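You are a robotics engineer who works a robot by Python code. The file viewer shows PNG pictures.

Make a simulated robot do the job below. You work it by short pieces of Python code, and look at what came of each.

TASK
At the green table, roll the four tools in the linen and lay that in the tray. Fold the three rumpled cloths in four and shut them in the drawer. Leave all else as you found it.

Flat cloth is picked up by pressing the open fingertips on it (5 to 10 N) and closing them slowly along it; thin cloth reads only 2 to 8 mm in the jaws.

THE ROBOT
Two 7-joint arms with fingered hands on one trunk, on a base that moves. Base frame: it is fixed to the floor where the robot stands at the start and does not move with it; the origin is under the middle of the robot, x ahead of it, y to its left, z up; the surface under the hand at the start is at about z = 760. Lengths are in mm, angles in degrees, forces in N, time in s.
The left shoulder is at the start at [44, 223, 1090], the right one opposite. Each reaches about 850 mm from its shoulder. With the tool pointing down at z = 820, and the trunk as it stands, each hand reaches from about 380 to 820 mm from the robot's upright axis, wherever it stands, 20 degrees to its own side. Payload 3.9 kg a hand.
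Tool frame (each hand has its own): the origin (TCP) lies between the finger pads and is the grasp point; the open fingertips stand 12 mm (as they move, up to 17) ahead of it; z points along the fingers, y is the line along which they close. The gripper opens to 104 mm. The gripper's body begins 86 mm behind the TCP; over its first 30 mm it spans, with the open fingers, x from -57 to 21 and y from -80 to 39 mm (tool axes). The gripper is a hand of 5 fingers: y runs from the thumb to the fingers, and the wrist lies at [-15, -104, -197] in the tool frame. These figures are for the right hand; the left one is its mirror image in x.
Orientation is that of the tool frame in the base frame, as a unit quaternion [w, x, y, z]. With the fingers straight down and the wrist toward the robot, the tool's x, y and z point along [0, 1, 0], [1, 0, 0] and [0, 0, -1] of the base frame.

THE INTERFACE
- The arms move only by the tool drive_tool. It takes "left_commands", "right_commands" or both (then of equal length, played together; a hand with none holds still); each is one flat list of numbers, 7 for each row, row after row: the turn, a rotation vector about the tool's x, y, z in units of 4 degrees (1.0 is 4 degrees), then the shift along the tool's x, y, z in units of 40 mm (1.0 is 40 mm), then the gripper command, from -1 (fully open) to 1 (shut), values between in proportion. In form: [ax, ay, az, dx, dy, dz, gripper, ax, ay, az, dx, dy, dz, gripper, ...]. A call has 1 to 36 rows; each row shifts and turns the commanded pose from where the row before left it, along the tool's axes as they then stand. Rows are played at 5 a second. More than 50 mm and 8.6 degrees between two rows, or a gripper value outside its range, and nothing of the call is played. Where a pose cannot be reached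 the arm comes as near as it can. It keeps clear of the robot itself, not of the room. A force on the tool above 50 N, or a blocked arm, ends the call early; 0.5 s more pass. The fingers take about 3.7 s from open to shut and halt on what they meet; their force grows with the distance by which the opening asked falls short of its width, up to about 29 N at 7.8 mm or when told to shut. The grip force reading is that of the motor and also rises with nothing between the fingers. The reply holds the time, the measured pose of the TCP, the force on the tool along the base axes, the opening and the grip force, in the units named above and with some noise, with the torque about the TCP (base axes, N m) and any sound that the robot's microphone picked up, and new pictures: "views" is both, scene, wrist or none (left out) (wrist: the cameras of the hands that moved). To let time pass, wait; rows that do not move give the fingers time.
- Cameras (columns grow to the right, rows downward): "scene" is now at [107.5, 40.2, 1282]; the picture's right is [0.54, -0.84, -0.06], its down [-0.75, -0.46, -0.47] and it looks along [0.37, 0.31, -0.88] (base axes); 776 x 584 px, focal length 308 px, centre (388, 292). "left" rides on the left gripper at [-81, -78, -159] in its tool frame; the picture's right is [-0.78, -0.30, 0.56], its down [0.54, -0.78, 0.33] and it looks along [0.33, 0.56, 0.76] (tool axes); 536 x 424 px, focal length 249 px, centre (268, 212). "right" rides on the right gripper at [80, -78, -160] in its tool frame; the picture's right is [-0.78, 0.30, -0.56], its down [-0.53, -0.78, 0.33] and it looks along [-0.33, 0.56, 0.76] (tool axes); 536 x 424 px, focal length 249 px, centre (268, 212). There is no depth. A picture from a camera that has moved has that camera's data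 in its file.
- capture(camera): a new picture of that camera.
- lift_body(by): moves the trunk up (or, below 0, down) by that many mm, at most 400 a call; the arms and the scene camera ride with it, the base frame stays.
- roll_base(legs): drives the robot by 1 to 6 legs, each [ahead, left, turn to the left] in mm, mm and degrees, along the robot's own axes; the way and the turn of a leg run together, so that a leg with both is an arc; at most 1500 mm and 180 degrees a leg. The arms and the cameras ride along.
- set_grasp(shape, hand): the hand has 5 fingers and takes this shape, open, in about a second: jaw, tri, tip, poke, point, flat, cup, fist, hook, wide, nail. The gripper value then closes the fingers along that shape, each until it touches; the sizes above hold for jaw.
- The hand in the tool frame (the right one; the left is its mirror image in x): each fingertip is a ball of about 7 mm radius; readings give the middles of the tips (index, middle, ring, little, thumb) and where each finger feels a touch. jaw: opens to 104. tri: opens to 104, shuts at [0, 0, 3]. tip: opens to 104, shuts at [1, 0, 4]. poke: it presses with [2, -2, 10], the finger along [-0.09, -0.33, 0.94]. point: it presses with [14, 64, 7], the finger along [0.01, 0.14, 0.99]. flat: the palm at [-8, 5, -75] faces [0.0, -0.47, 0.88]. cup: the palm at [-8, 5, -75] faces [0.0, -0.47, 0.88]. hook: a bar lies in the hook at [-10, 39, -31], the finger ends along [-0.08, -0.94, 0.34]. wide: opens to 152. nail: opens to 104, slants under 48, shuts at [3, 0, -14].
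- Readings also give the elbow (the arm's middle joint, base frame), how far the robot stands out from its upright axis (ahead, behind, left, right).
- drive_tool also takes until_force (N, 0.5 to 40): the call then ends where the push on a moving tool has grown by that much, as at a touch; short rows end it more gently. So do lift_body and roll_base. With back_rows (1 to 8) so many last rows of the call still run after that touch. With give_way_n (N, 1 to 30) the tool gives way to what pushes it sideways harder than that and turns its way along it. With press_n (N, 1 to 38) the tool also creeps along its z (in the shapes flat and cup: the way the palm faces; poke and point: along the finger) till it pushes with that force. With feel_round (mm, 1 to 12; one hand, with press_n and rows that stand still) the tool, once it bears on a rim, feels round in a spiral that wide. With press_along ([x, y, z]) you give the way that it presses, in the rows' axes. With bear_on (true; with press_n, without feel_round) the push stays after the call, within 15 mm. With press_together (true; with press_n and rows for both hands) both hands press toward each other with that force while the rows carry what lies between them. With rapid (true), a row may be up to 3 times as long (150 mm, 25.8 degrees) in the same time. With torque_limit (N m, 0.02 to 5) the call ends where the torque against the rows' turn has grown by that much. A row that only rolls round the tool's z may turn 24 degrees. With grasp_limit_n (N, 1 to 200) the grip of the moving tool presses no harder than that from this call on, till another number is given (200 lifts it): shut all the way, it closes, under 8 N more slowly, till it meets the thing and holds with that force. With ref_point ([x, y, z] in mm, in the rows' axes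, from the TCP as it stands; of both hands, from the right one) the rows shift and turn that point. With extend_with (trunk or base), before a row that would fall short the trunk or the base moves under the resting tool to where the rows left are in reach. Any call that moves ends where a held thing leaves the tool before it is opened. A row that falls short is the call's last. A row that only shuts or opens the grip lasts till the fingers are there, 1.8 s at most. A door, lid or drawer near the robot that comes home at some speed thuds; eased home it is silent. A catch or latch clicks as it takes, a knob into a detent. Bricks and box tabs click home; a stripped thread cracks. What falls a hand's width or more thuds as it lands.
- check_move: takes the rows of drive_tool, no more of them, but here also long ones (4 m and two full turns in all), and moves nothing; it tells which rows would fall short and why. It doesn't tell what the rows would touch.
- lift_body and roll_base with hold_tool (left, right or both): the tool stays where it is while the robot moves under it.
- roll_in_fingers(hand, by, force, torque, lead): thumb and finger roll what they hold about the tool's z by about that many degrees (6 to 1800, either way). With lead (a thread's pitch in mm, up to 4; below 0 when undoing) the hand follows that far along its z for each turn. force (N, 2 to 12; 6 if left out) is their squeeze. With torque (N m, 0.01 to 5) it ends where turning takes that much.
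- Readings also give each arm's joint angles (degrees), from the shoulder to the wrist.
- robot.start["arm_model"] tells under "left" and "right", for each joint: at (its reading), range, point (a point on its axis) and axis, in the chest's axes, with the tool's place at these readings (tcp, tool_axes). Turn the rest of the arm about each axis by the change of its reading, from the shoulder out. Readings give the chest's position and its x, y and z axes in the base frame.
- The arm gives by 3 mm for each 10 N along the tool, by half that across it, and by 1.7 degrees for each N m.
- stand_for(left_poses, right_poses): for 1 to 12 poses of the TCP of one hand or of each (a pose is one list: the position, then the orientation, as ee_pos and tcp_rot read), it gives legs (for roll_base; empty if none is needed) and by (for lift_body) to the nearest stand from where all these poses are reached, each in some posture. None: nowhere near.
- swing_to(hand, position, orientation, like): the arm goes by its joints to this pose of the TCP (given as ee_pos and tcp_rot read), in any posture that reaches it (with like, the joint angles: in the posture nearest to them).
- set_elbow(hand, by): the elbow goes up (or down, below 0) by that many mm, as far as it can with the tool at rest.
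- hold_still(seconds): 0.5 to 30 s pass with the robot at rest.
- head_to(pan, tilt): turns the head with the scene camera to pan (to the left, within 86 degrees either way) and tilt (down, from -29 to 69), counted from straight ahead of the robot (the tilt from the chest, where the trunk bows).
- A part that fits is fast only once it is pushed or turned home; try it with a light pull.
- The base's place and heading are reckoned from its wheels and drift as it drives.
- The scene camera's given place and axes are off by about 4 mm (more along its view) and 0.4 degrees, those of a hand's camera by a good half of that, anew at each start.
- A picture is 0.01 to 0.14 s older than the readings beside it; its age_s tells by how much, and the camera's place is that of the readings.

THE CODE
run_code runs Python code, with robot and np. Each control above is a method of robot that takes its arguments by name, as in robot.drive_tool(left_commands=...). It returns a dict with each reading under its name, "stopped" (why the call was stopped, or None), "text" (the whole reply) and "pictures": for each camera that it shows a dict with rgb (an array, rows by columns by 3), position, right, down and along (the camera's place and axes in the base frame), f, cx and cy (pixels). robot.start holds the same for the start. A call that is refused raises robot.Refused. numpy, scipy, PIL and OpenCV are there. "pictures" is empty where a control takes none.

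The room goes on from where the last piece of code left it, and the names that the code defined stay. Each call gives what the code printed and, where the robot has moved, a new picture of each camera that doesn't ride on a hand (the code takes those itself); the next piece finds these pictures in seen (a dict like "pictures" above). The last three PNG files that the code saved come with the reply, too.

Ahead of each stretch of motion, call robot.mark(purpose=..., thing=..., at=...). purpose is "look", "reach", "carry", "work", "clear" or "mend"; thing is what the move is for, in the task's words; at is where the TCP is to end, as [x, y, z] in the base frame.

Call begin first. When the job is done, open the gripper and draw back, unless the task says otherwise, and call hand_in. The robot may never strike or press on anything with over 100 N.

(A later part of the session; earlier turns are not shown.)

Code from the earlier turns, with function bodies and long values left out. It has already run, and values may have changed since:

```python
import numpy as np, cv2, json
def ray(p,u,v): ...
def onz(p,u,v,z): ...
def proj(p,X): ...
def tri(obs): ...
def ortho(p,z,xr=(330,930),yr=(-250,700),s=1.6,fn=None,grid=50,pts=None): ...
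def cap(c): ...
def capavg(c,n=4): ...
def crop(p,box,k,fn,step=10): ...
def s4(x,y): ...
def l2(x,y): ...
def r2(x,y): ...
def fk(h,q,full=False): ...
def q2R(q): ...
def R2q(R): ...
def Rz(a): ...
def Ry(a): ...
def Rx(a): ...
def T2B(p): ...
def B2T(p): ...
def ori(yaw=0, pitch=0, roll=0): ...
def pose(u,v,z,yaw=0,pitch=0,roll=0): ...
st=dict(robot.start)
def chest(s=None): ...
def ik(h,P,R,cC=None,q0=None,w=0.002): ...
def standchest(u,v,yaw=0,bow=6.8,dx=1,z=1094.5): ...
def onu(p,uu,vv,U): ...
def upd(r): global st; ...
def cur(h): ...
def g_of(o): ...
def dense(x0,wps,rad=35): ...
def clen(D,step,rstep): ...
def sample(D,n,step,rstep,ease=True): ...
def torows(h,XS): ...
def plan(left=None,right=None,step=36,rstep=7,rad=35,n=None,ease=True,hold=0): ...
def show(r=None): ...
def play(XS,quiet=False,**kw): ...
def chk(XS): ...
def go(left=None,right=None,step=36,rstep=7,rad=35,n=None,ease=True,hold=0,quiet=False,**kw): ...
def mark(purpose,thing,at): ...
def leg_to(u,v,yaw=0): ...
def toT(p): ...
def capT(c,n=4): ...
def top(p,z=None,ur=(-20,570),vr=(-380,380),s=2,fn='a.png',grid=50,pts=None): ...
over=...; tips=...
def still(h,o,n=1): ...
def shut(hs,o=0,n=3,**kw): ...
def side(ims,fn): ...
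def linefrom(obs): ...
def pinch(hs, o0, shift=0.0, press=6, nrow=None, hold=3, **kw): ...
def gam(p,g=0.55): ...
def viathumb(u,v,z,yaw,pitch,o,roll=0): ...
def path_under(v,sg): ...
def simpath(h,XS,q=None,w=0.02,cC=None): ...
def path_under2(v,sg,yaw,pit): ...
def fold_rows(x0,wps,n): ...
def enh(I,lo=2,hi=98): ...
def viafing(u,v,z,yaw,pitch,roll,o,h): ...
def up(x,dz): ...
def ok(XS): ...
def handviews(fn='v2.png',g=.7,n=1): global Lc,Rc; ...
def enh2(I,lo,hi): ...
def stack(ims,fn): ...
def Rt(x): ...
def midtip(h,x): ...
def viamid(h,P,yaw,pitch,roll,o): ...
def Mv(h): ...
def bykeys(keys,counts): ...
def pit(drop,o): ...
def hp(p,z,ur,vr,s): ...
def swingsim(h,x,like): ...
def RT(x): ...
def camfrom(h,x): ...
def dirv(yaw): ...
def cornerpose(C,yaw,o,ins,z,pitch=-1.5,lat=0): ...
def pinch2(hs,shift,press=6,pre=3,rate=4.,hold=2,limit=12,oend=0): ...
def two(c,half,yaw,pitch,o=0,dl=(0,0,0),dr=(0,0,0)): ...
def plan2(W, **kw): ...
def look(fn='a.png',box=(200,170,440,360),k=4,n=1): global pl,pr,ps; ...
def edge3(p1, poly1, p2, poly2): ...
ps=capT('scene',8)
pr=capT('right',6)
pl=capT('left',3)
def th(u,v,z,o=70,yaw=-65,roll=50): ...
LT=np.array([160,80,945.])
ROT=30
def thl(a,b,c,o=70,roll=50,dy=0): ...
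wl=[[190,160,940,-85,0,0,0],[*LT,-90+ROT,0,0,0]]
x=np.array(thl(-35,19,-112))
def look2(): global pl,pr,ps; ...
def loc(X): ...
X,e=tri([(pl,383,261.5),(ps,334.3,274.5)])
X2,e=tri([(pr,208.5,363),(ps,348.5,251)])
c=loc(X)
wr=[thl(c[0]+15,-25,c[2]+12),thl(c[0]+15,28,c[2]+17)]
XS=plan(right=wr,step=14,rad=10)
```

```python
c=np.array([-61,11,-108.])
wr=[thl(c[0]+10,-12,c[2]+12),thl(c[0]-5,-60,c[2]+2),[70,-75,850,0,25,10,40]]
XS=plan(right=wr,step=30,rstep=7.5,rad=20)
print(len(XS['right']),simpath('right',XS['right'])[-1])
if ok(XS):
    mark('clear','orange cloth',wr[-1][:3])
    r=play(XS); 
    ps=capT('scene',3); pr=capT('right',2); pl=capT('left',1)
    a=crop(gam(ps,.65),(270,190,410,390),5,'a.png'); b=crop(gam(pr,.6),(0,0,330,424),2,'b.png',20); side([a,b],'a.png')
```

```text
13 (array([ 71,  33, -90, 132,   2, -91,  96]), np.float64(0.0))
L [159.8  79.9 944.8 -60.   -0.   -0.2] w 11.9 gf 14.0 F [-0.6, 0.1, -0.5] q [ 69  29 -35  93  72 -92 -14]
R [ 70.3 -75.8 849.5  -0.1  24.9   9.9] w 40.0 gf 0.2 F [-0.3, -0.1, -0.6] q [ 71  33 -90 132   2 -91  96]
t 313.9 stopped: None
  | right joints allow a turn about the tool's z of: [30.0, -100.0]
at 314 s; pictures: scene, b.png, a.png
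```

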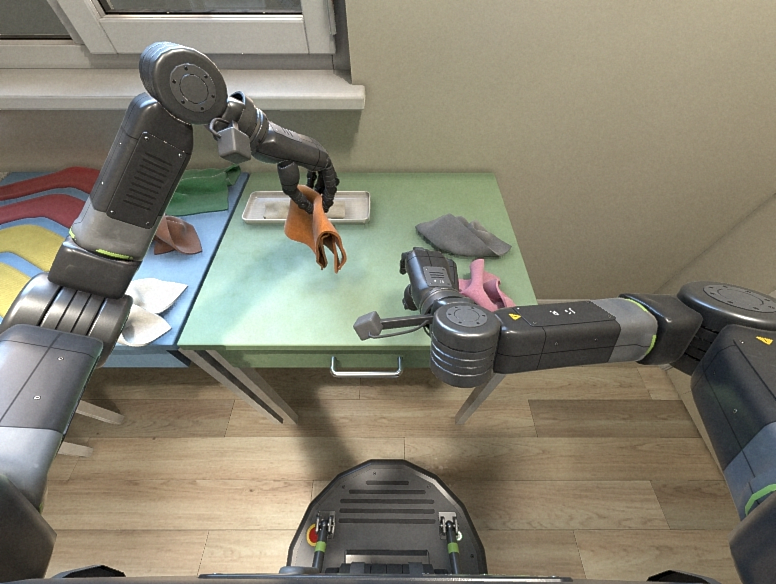

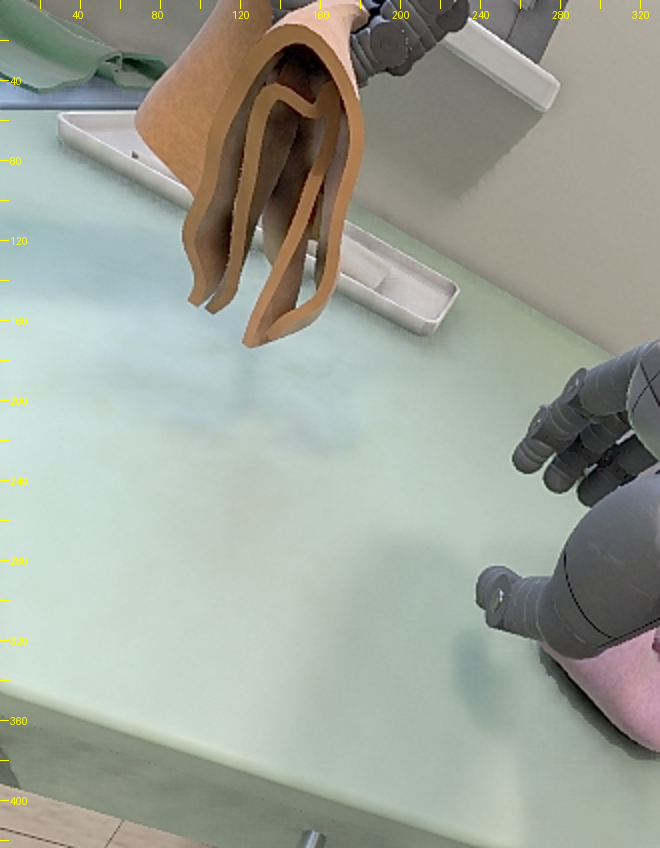

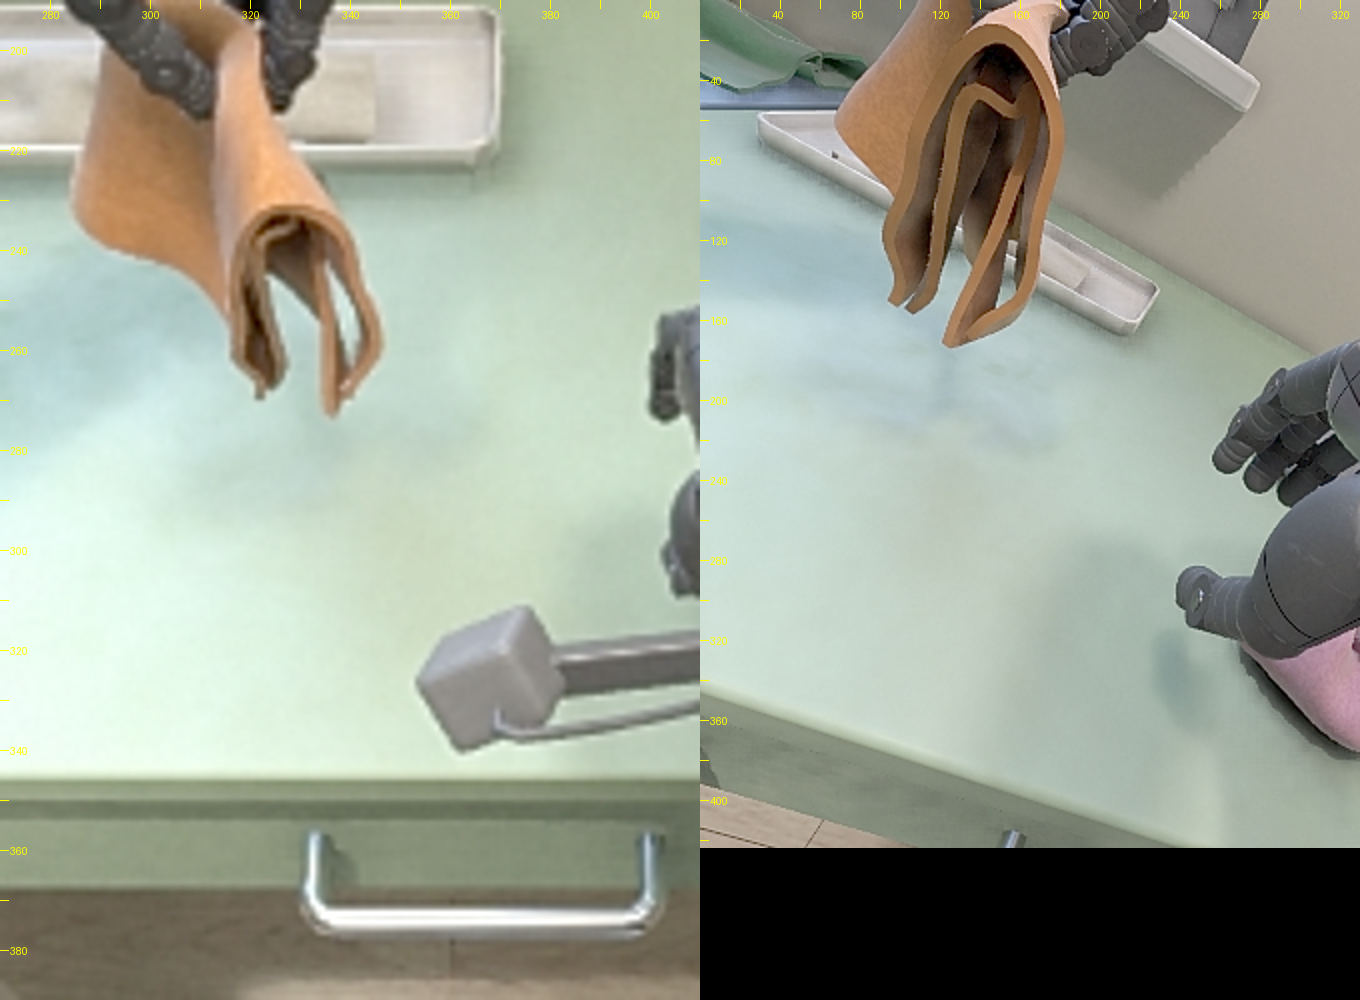

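```python
PS3=ps; PR4=pr
mark('look','drawer',cur('right')[:3])
r=robot.head_to(pan=-84,tilt=50); upd(r)
p=capT('scene',2)
pts=[[u,v,0] for u in (-795,-1070) for v in (-340,-40,260)]
over(gam(p,.8),[np.array(a,float) for a in pts],'a.png',2,r3=20)
```

```text
at 316 s; pictures: scene, a.png
```

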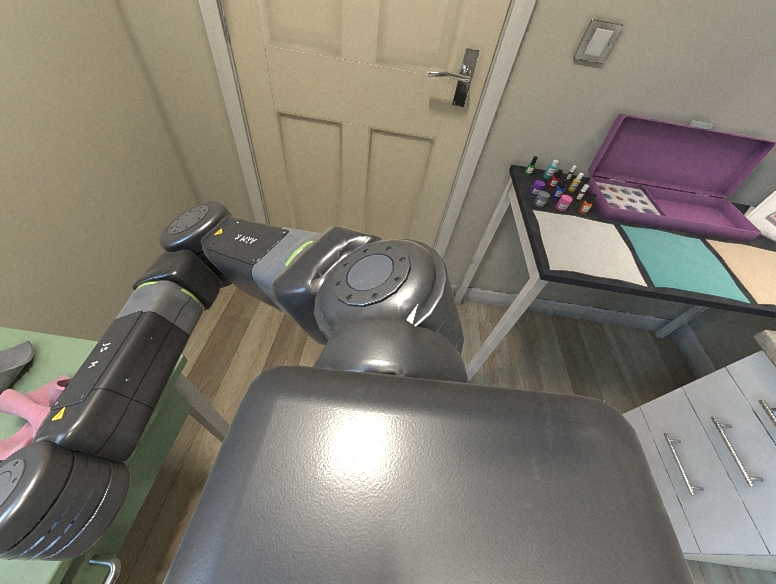

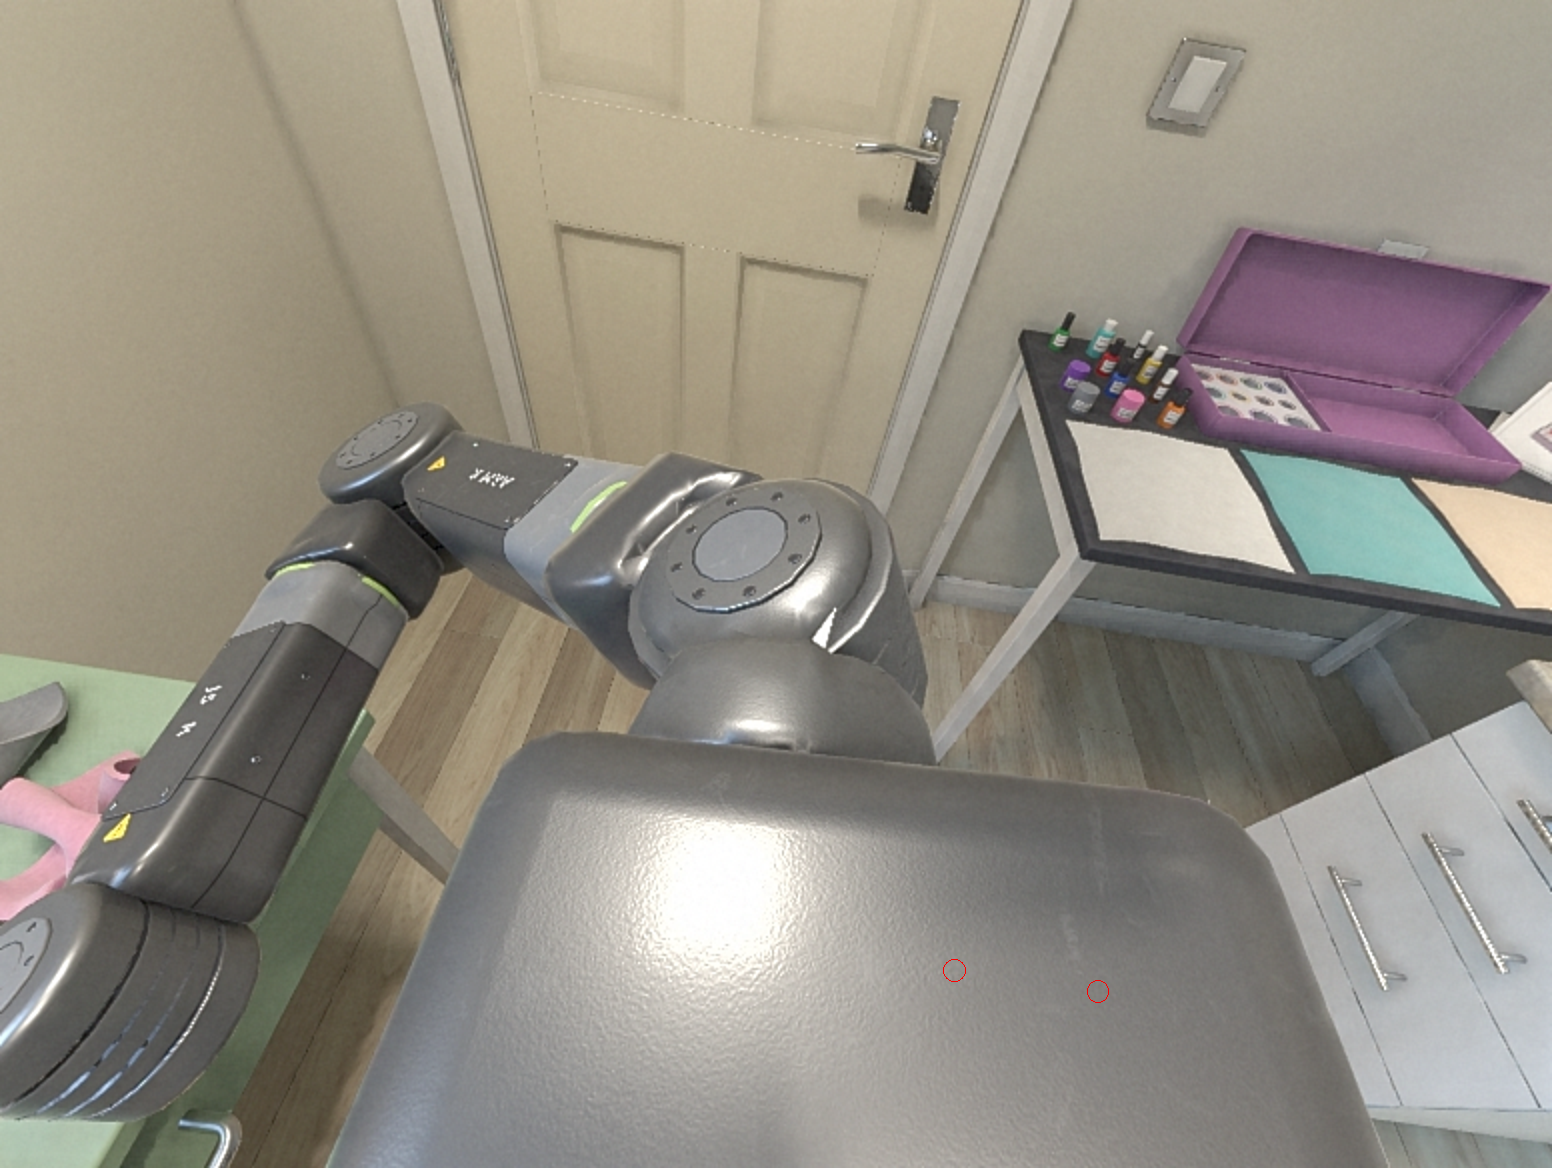

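```python
print(p['position'].round())
for z in (700,760,850,900,950): print(z,'counter corner',onz(p,755,337,z).round(),'black table',onz(p,542,278,z).round(),onz(p,512,166,z).round())
print('black table far leg foot',onz(p,459,301,0).round(),'back leg',onz(p,661,335,0).round())
for z in (0,100,200,300,400): print(z,onz(p,625,413,z).round(), 'cab left end',onz(p,685,554,z).round())
for z in (700,800,850): print(z,onz(p,764,352,z).round(),onz(p,775,556,z).round())
print(st['stands out'],B2T(st['right_elbow']).round())
```

```text
[-326. -121. 1295.]
700 counter corner [-1338.  -661.   700.] black table [-772. -755.  700.] [ -784. -1392.   700.]
760 counter corner [-1236.  -606.   760.] black table [-727. -691.  760.] [ -738. -1264.   760.]
850 counter corner [-1083.  -525.   850.] black table [-660. -595.  850.] [ -669. -1072.   850.]
900 counter corner [-998. -479.  900.] black table [-622. -542.  900.] [-630. -965.  900.]
950 counter corner [-913. -434.  950.] black table [-585. -488.  950.] [-592. -858.  950.]
black table far leg foot [ -763. -1212.     0.] back leg [-1913. -1199.     0.]
0 [-1511.  -710.     0.] cab left end [-1535.  -221.     0.]
100 [-1419.  -664.   100.] cab left end [-1442.  -213.   100.]
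200 [-1328.  -619.   200.] cab left end [-1349.  -206.   200.]
300 [-1236.  -573.   300.] cab left end [-1255.  -198.   300.]
400 [-1145.  -528.   400.] cab left end [-1162.  -190.   400.]
700 [-1331.  -614.   700.] [-1045.  -181.   700.]
800 [-1162.  -531.   800.] [-924. -171.  800.]
850 [-1077.  -490.   850.] [-864. -166.  850.]
[610.0, 410.0, 450.0, 440.0] [ -82. -427.  968.]
at 316 s; pictures: none, as the robot has not moved
```

```python
PB=capT('scene',4)
mark('reach','drawer',[-65,-60,850])
r=robot.roll_base(legs=[leg_to(-520,-25,0)]); upd(r); show(r)
p=capT('scene',3)
a=crop(gam(PB,.8),(600,300,776,584),4,'a.png'); b=crop(gam(p,.8),(560,300,776,584),4,'b.png'); side([a,b],'a.png')
```

```text
L [ 30.5  96.1 944.5 -60.3  -0.   -0.2] w 11.9 gf 14.2 F [-0.5, -0.2, -0.3] q [ 69  29 -35  93  72 -92 -14]
R [-59.6 -59.5 849.5  -0.4  24.8  10. ] w 40.0 gf 0.1 F [0.0, 0.1, -0.7] q [ 72  33 -90 132   2 -91  96]
t 318.2 stopped: None
at 319 s; pictures: scene, b.png, a.png
```

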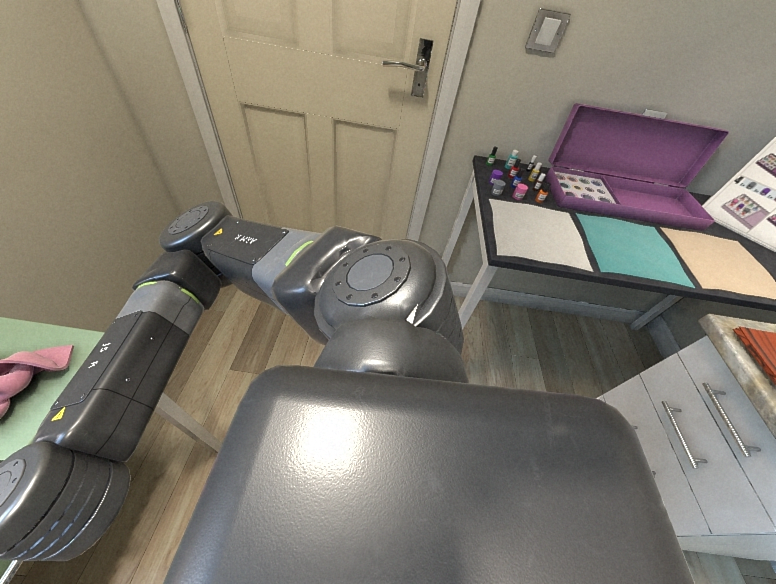

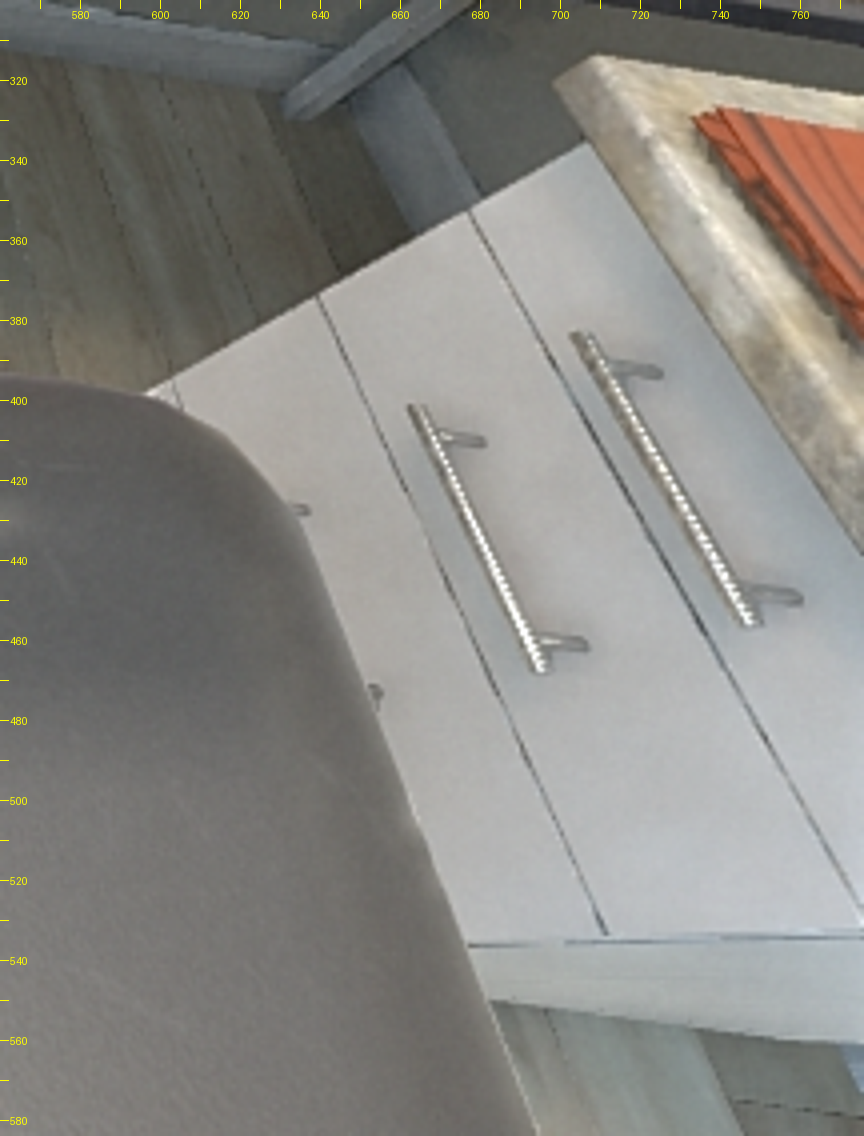

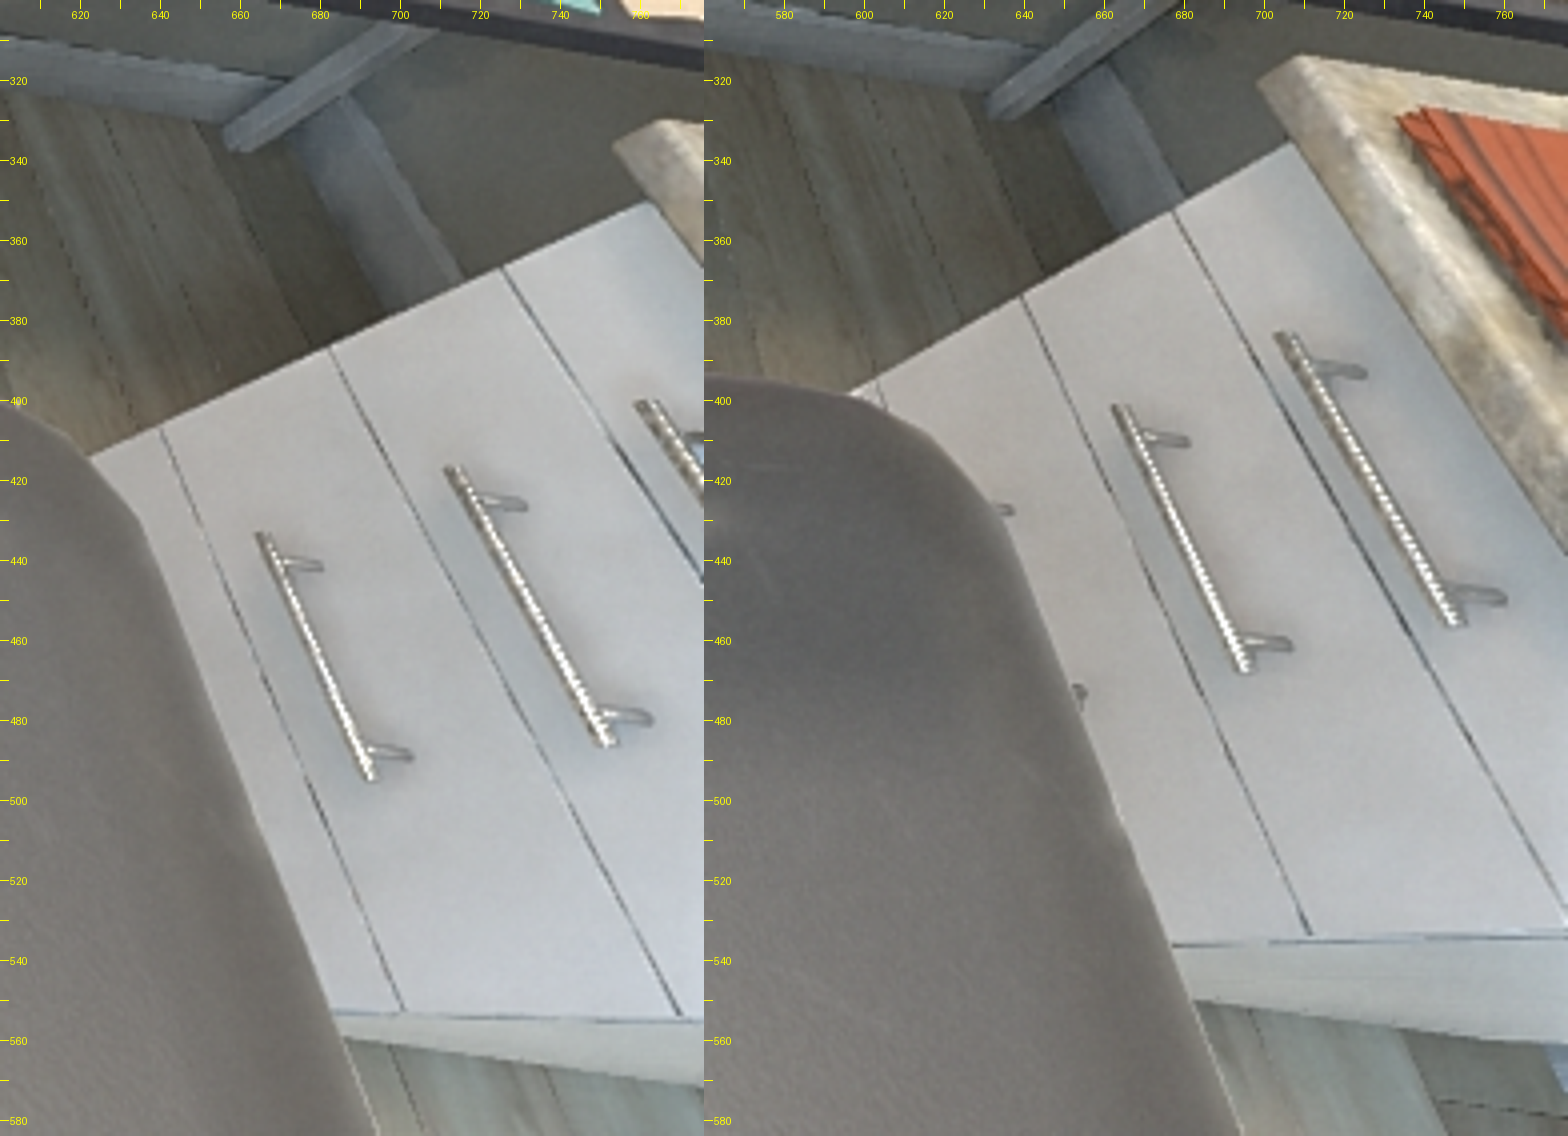

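```python
for name,obs in dict(counter=[(PB,753.3,336.3),(p,698.3,321)],handle=[(PB,752,486),(p,695,467.5)],htop=[(PB,713.5,416.5),(p,664,401)],edge=[(PB,770,553.7),(p,711.3,533.5)]).items():
    X,e=tri(obs); print(name,X.round(0),e)
```

```text
counter [-1277.  -632.   734.] [array([ 0., -0.]), array([-0. ,  0.1])]
handle [-1289.  -333.   531.] [array([-0. , -0.3]), array([-0. ,  0.3])]
htop [-1294.  -500.   528.] [array([ 0. , -0.3]), array([-0.1,  0.3])]
edge [-1331.  -210.   455.] [array([-0.1, -0.4]), array([0. , 0.4])]
at 319 s; pictures: none, as the robot has not moved
```

```python
r=robot.head_to(pan=0,tilt=48); upd(r)
mark('reach','drawer',[-195,-45,850])
r=robot.roll_base(legs=[leg_to(-655,-10,0)]); upd(r); show(r)
ps=capT('scene',4); pr=capT('right',3)
a=crop(gam(ps,.8),(230,200,540,330),6,'a.png'); b=crop(gam(pr,.7),(0,60,400,424),4,'b.png',20)
```

```text
L [-103.3  113.7  944.5  -60.1   -0.    -0.2] w 11.9 gf 13.7 F [-0.3, -0.4, -0.5] q [ 69  29 -35  93  72 -92 -14]
R [-193.1  -42.1  849.5   -0.2   24.8   10. ] w 40.0 gf 0.1 F [0.1, 0.5, -0.4] q [ 72  33 -90 132   2 -91  96]
t 322.8 stopped: None
at 324 s; pictures: scene, a.png, b.png
```

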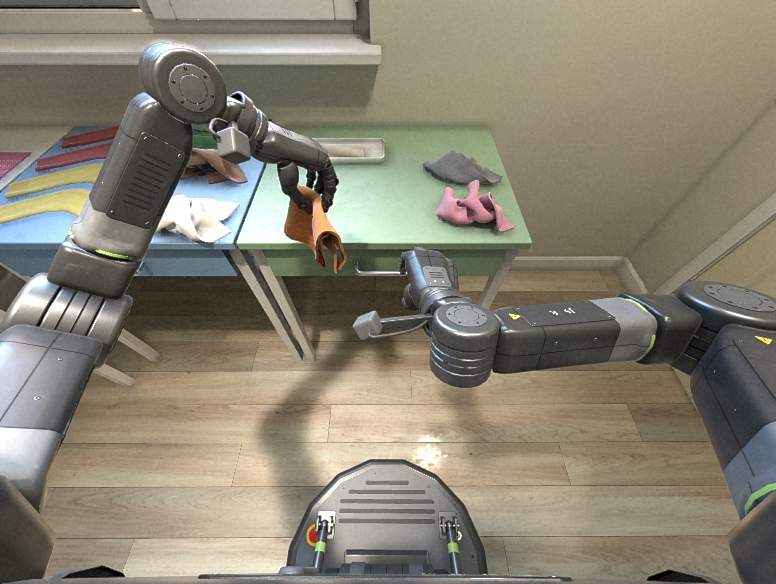

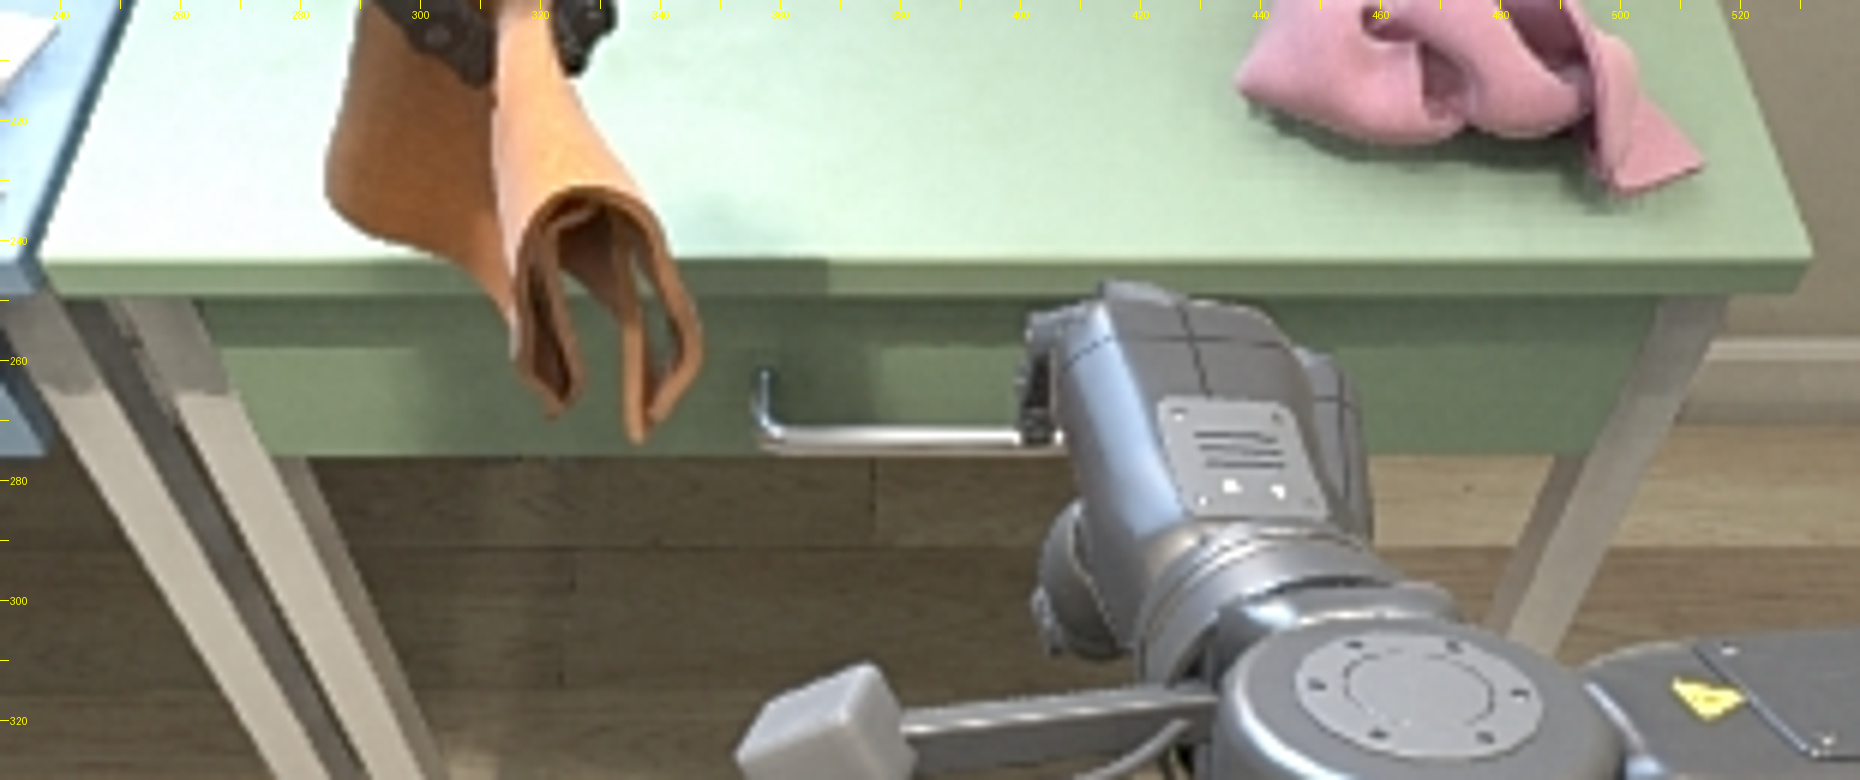

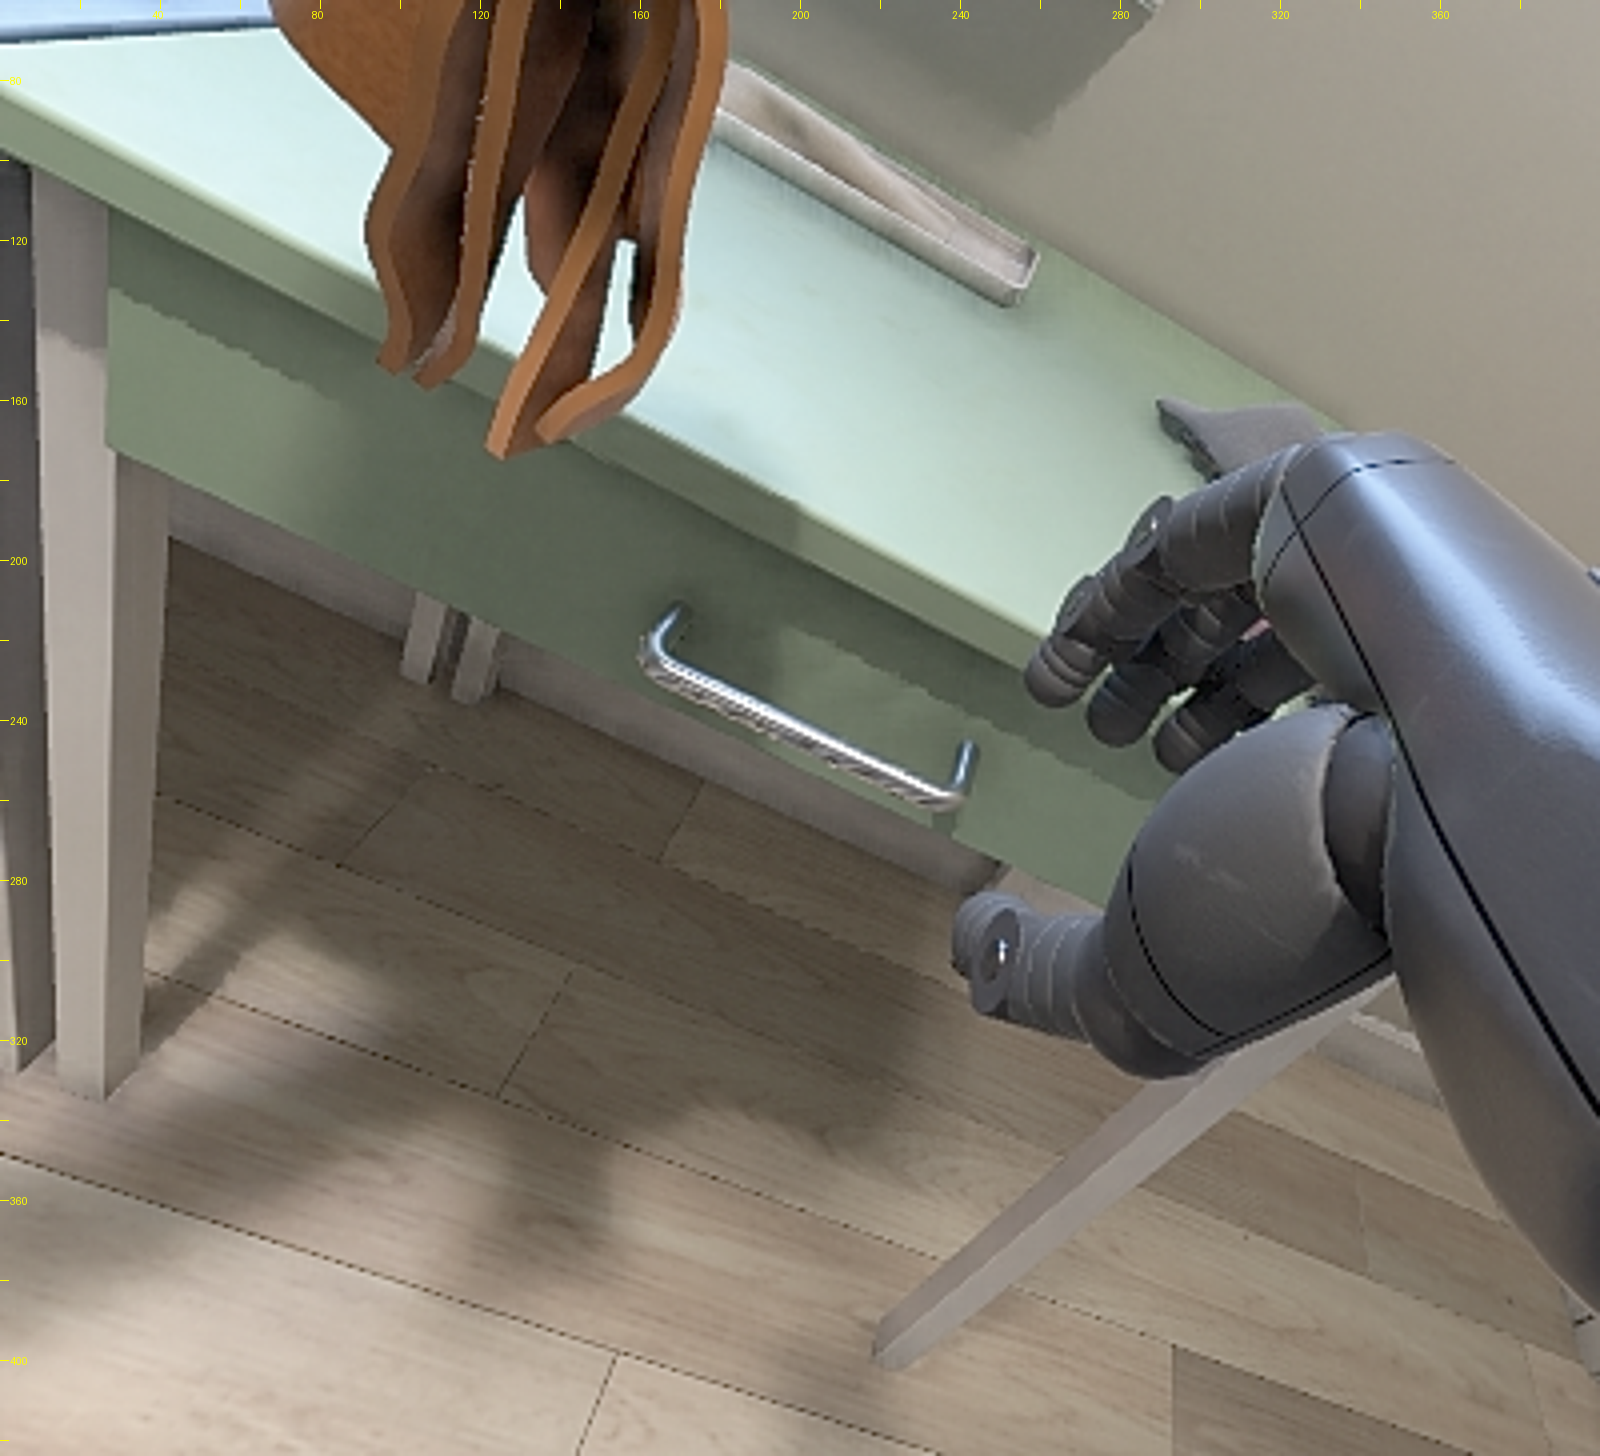

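```python
for name,obs in dict(lpost=[(PS3,333.5,356.7),(ps,357.5,262),(pr,170,211.5)],lpost2=[(PS3,333.5,356.7),(pr,170,211.5)],rpost=[(PS3,400,356.7),(pr,242,246)],lbend=[(PS3,334,372),(ps,358,271.5),(pr,163,225.5)],rbend=[(PS3,399,372),(pr,238,259.5)],lpost3=[(PR4,157.5,417),(pr,170,211.5)],botleft=[(ps,275.5,276),(pr,26.5,171.5)]).items():
    X,e=tri(obs); print(name,X.round(0),e)
print('table edge',onz(ps,400,243,760).round(0),onz(ps,531.5,242,760).round(0),onz(ps,236,243,760).round(0),onz(pr,200,187.5,760).round(0))
for z in (660,665,670,675): print(z,onz(pr,200,243,z).round(0),onz(ps,385,272.8,z).round(0),onz(PS3,366,373.7,z).round(0))
```

```text
lpost [ 10.  71. 675.] [array([ 0.8, -0. ]), array([-0.5,  0.2]), array([-0.1, -0.5])]
lpost2 [ 11.  72. 674.] [array([0.6, 0. ]), array([-0.6, -0.4])]
rpost [  9. -68. 678.] [array([-0.1, -0. ]), array([0., 0.])]
lbend [-21.  67. 671.] [array([ 0.8, -0.3]), array([-0.2,  1.1]), array([ 0. , -1.6])]
rbend [-24. -67. 676.] [array([0.6, 0.2]), array([-0.6, -0.6])]
lpost3 [-37.   2. 750.] [array([-127. ,   28.2]), array([46.3,  2.5])]
botleft [ 11. 303. 614.] [array([-0.2,  0.4]), array([ 0.9, -0.4])]
table edge [ -3. -38. 760.] [  -0. -351.  760.] [ -2. 350. 760.] [-10.  41. 760.]
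660 [-12.   1. 660.] [-13.  -2. 660.] [-21.   3. 660.]
665 [-17.   1. 665.] [-17.  -2. 665.] [-23.   3. 665.]
670 [-22.   1. 670.] [-21.  -2. 670.] [-25.   3. 670.]
675 [-28.   1. 675.] [-25.  -2. 675.] [-27.   2. 675.]
at 324 s; pictures: none, as the robot has not moved
```

```python
HB=np.array([-27,-15,675.]); xh=[0,0,0,0,48,0,32]; zt=RT(xh)[:,2]
wr=[[*(HB-zt*110),0,42,0,32],[*(HB-zt*28),0,48,0,32]]
XS=plan(right=wr,step=30,rad=30)
print(len(XS['right']),simpath('right',XS['right'])[-1],simpath('right',[[-237,-15,675,0,48,0,0]]))
if ok(XS):
    mark('reach','drawer',HB)
    r=play(XS,grasp_limit_n=200)
    pr2=capT('right',3); ps=capT('scene',2)
    over(gam(pr2,.7),[HB+np.array([0,dv,0]) for dv in (-45,0,40,75)],'a.png',4,(40,100,340,380),r3=6)
```

```text
10 (array([  61,   12, -105,   76,  -34,  -75,  117]), np.float64(0.0)) [(array([  52,   14, -118,   99,  -43, -104,  114]), np.float64(0.0))]
L [-103.6  114.   944.8  -60.1   -0.    -0.2] w 11.9 gf 13.5 F [-0.3, 0.1, -0.4] q [ 69  29 -35  93  72 -92 -14]
R [-48.2 -14.1 694.1  -0.   48.   -0.2] w 32.9 gf 0.1 F [0.1, 0.4, -0.5] q [  60   12 -104   76  -35  -75  116]
t 326.8 stopped: None
  | right joints allow a turn about the tool's z of: [110.0, -120.0]
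at 327 s; pictures: scene, a.png
```

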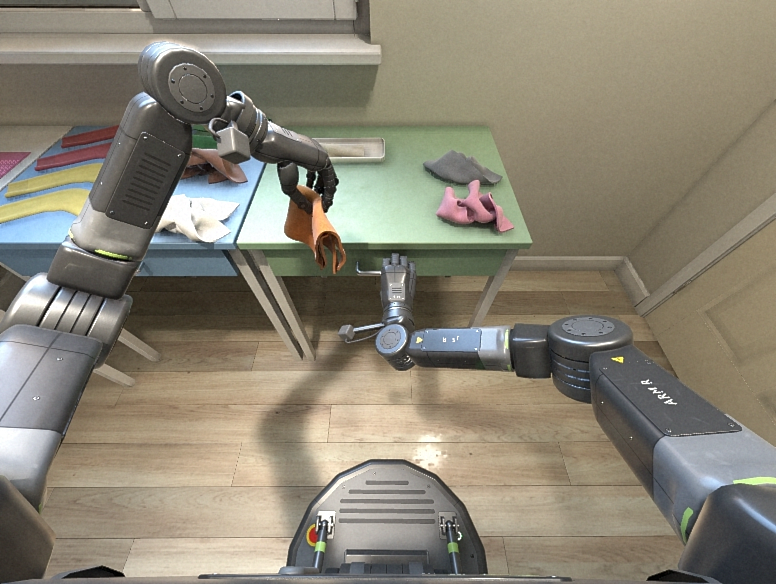

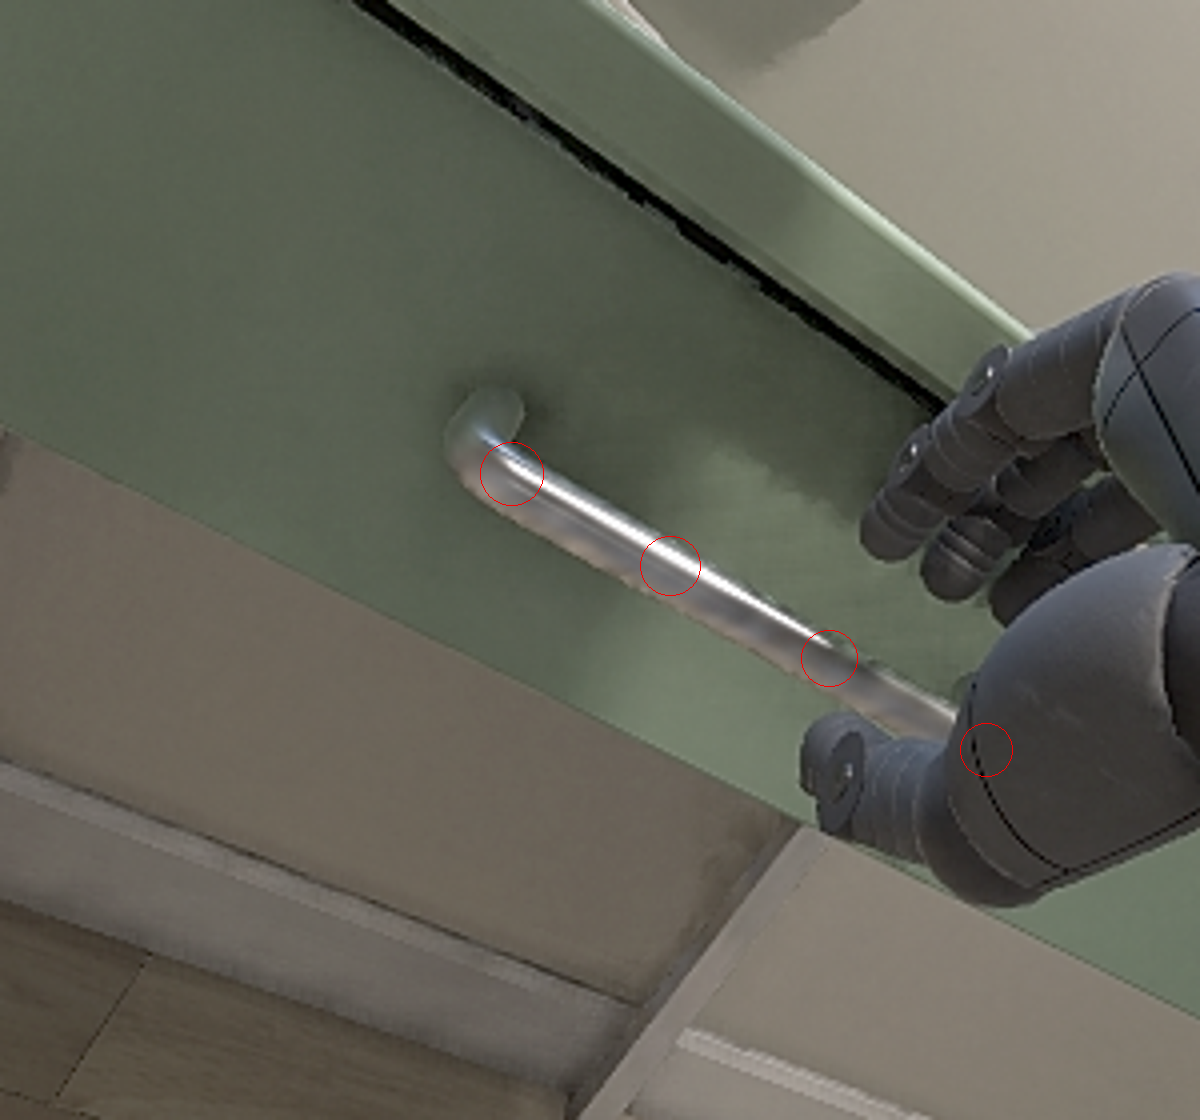

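```python
def uz(obs):
    A=np.zeros((2,2)); b=np.zeros(2)
    for p,a,c in obs:
        o,d=ray(p,a,c); o=o[[0,2]]; d=d[[0,2]]/np.linalg.norm(d[[0,2]]); M=np.eye(2)-np.outer(d,d); A+=M; b+=M@o
    return np.linalg.solve(A,b)
b2=uz([(pr,200,243),(pr2,207.5,243.3)]); print(b2.round(1))
HB=np.array([b2[0],-15,b2[1]]); assert abs(HB[0]+27)<6 and abs(HB[2]-675)<6
G=HB+zt*4
rows=[[*(G-zt*18),0,48,0,32],[*(G-zt*7),0,48,0,30],[*G,0,48,0,26]]+[[*G,0,48,0,o] for o in (19,12,5,0,0,0)]
r=play({'right':np.array(rows)}); print(r.get('right_touch'))
if not r.get('stopped') and 6<r['right_grip_width']<18:
    x=cur('right'); mark('work','drawer',[x[0]-215,x[1],x[2]])
    ds=np.cumsum([2,4,7,10,13]+[15]*10+[12,9,5,3])
    XS={'right':np.array([[x[0]-d,x[1],x[2],0,48,0,0] for d in ds])}
    if ok(XS):
        r=play(XS,give_way_n=8); print(r.get('right_touch'))
```

```text
[-25.8 673.3]
L [-103.   114.   944.6  -60.1   -0.    -0.2] w 11.9 gf 14.3 F [-0.3, 0.2, -0.4] q [ 69  29 -35  93  72 -92 -14]
R [-20.2 -16.2 667.2   0.9  47.8  -0.6] w 3.8 gf 29.3 F [6.9, -1.3, -2.5] q [  59    9 -104   65  -37  -69  121]
t 330.4 stopped: None
  | right joints allow a turn about the tool's z of: [100.0, -330.0]
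[[8.8, 6.4, -4.8], [-11.3, 5.5, -4.6], [-26.7, 7.2, -5.0], [-42.3, 8.6, -11.2], [2.2, -1.6, -6.3]]
at 330 s; pictures: scene
```

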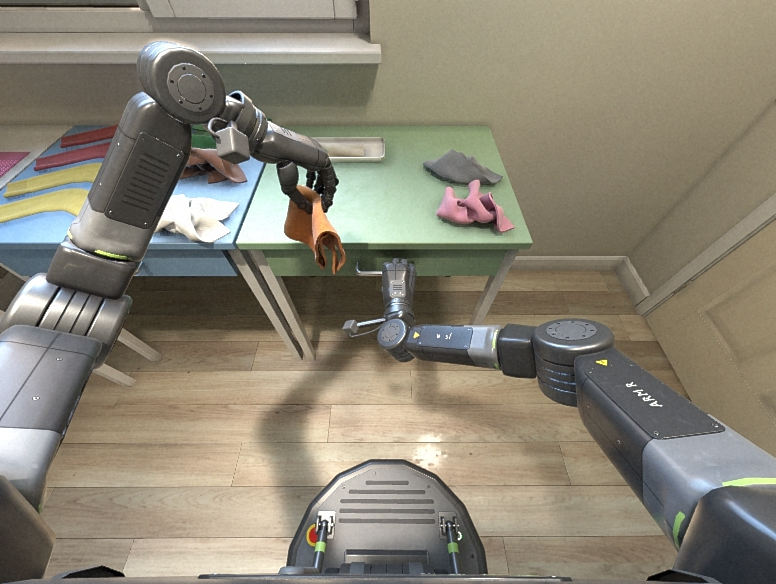

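```python
x=cur('right'); x[0]-=2; x[2]+=1.5; mark('work','drawer',[x[0]-215,x[1],x[2]])
ds=np.cumsum([2,4,7,10,13]+[15]*10+[12,9,5,3])
XS={'right':np.array([[x[0]-d,x[1],x[2],0,48,0,0] for d in ds])}
if ok(XS):
    r=play(XS,give_way_n=8); print(r.get('right_touch'))
    ps=capT('scene',4); pl=capT('left',2)
    crop(gam(ps,.7),(215,220,565,400),5,'a.png'); crop(gam(pl,.7),(0,0,536,424),3,'b.png',20)
```

```text
L [-102.7  113.5  944.2  -60.1   -0.    -0.2] w 11.9 gf 14.3 F [-0.4, -0.1, -0.4] q [ 69  29 -35  93  72 -92 -14]
R [-230.1  -17.9  666.8   -0.2   48.2   -0. ] w 2.7 gf 29.4 F [16.4, -6.8, -4.8] q [  43   18 -107   97  -52  -96  108]
t 334.7 stopped: None
  | right joints allow a turn about the tool's z of: [110.0, -210.0]
[[8.3, 7.0, -4.9], [-8.8, 5.1, -3.8], [-28.0, 7.4, -4.8], [-42.1, 10.2, -10.9], [2.1, -2.2, -6.1]]
at 335 s; pictures: scene, a.png, b.png
```

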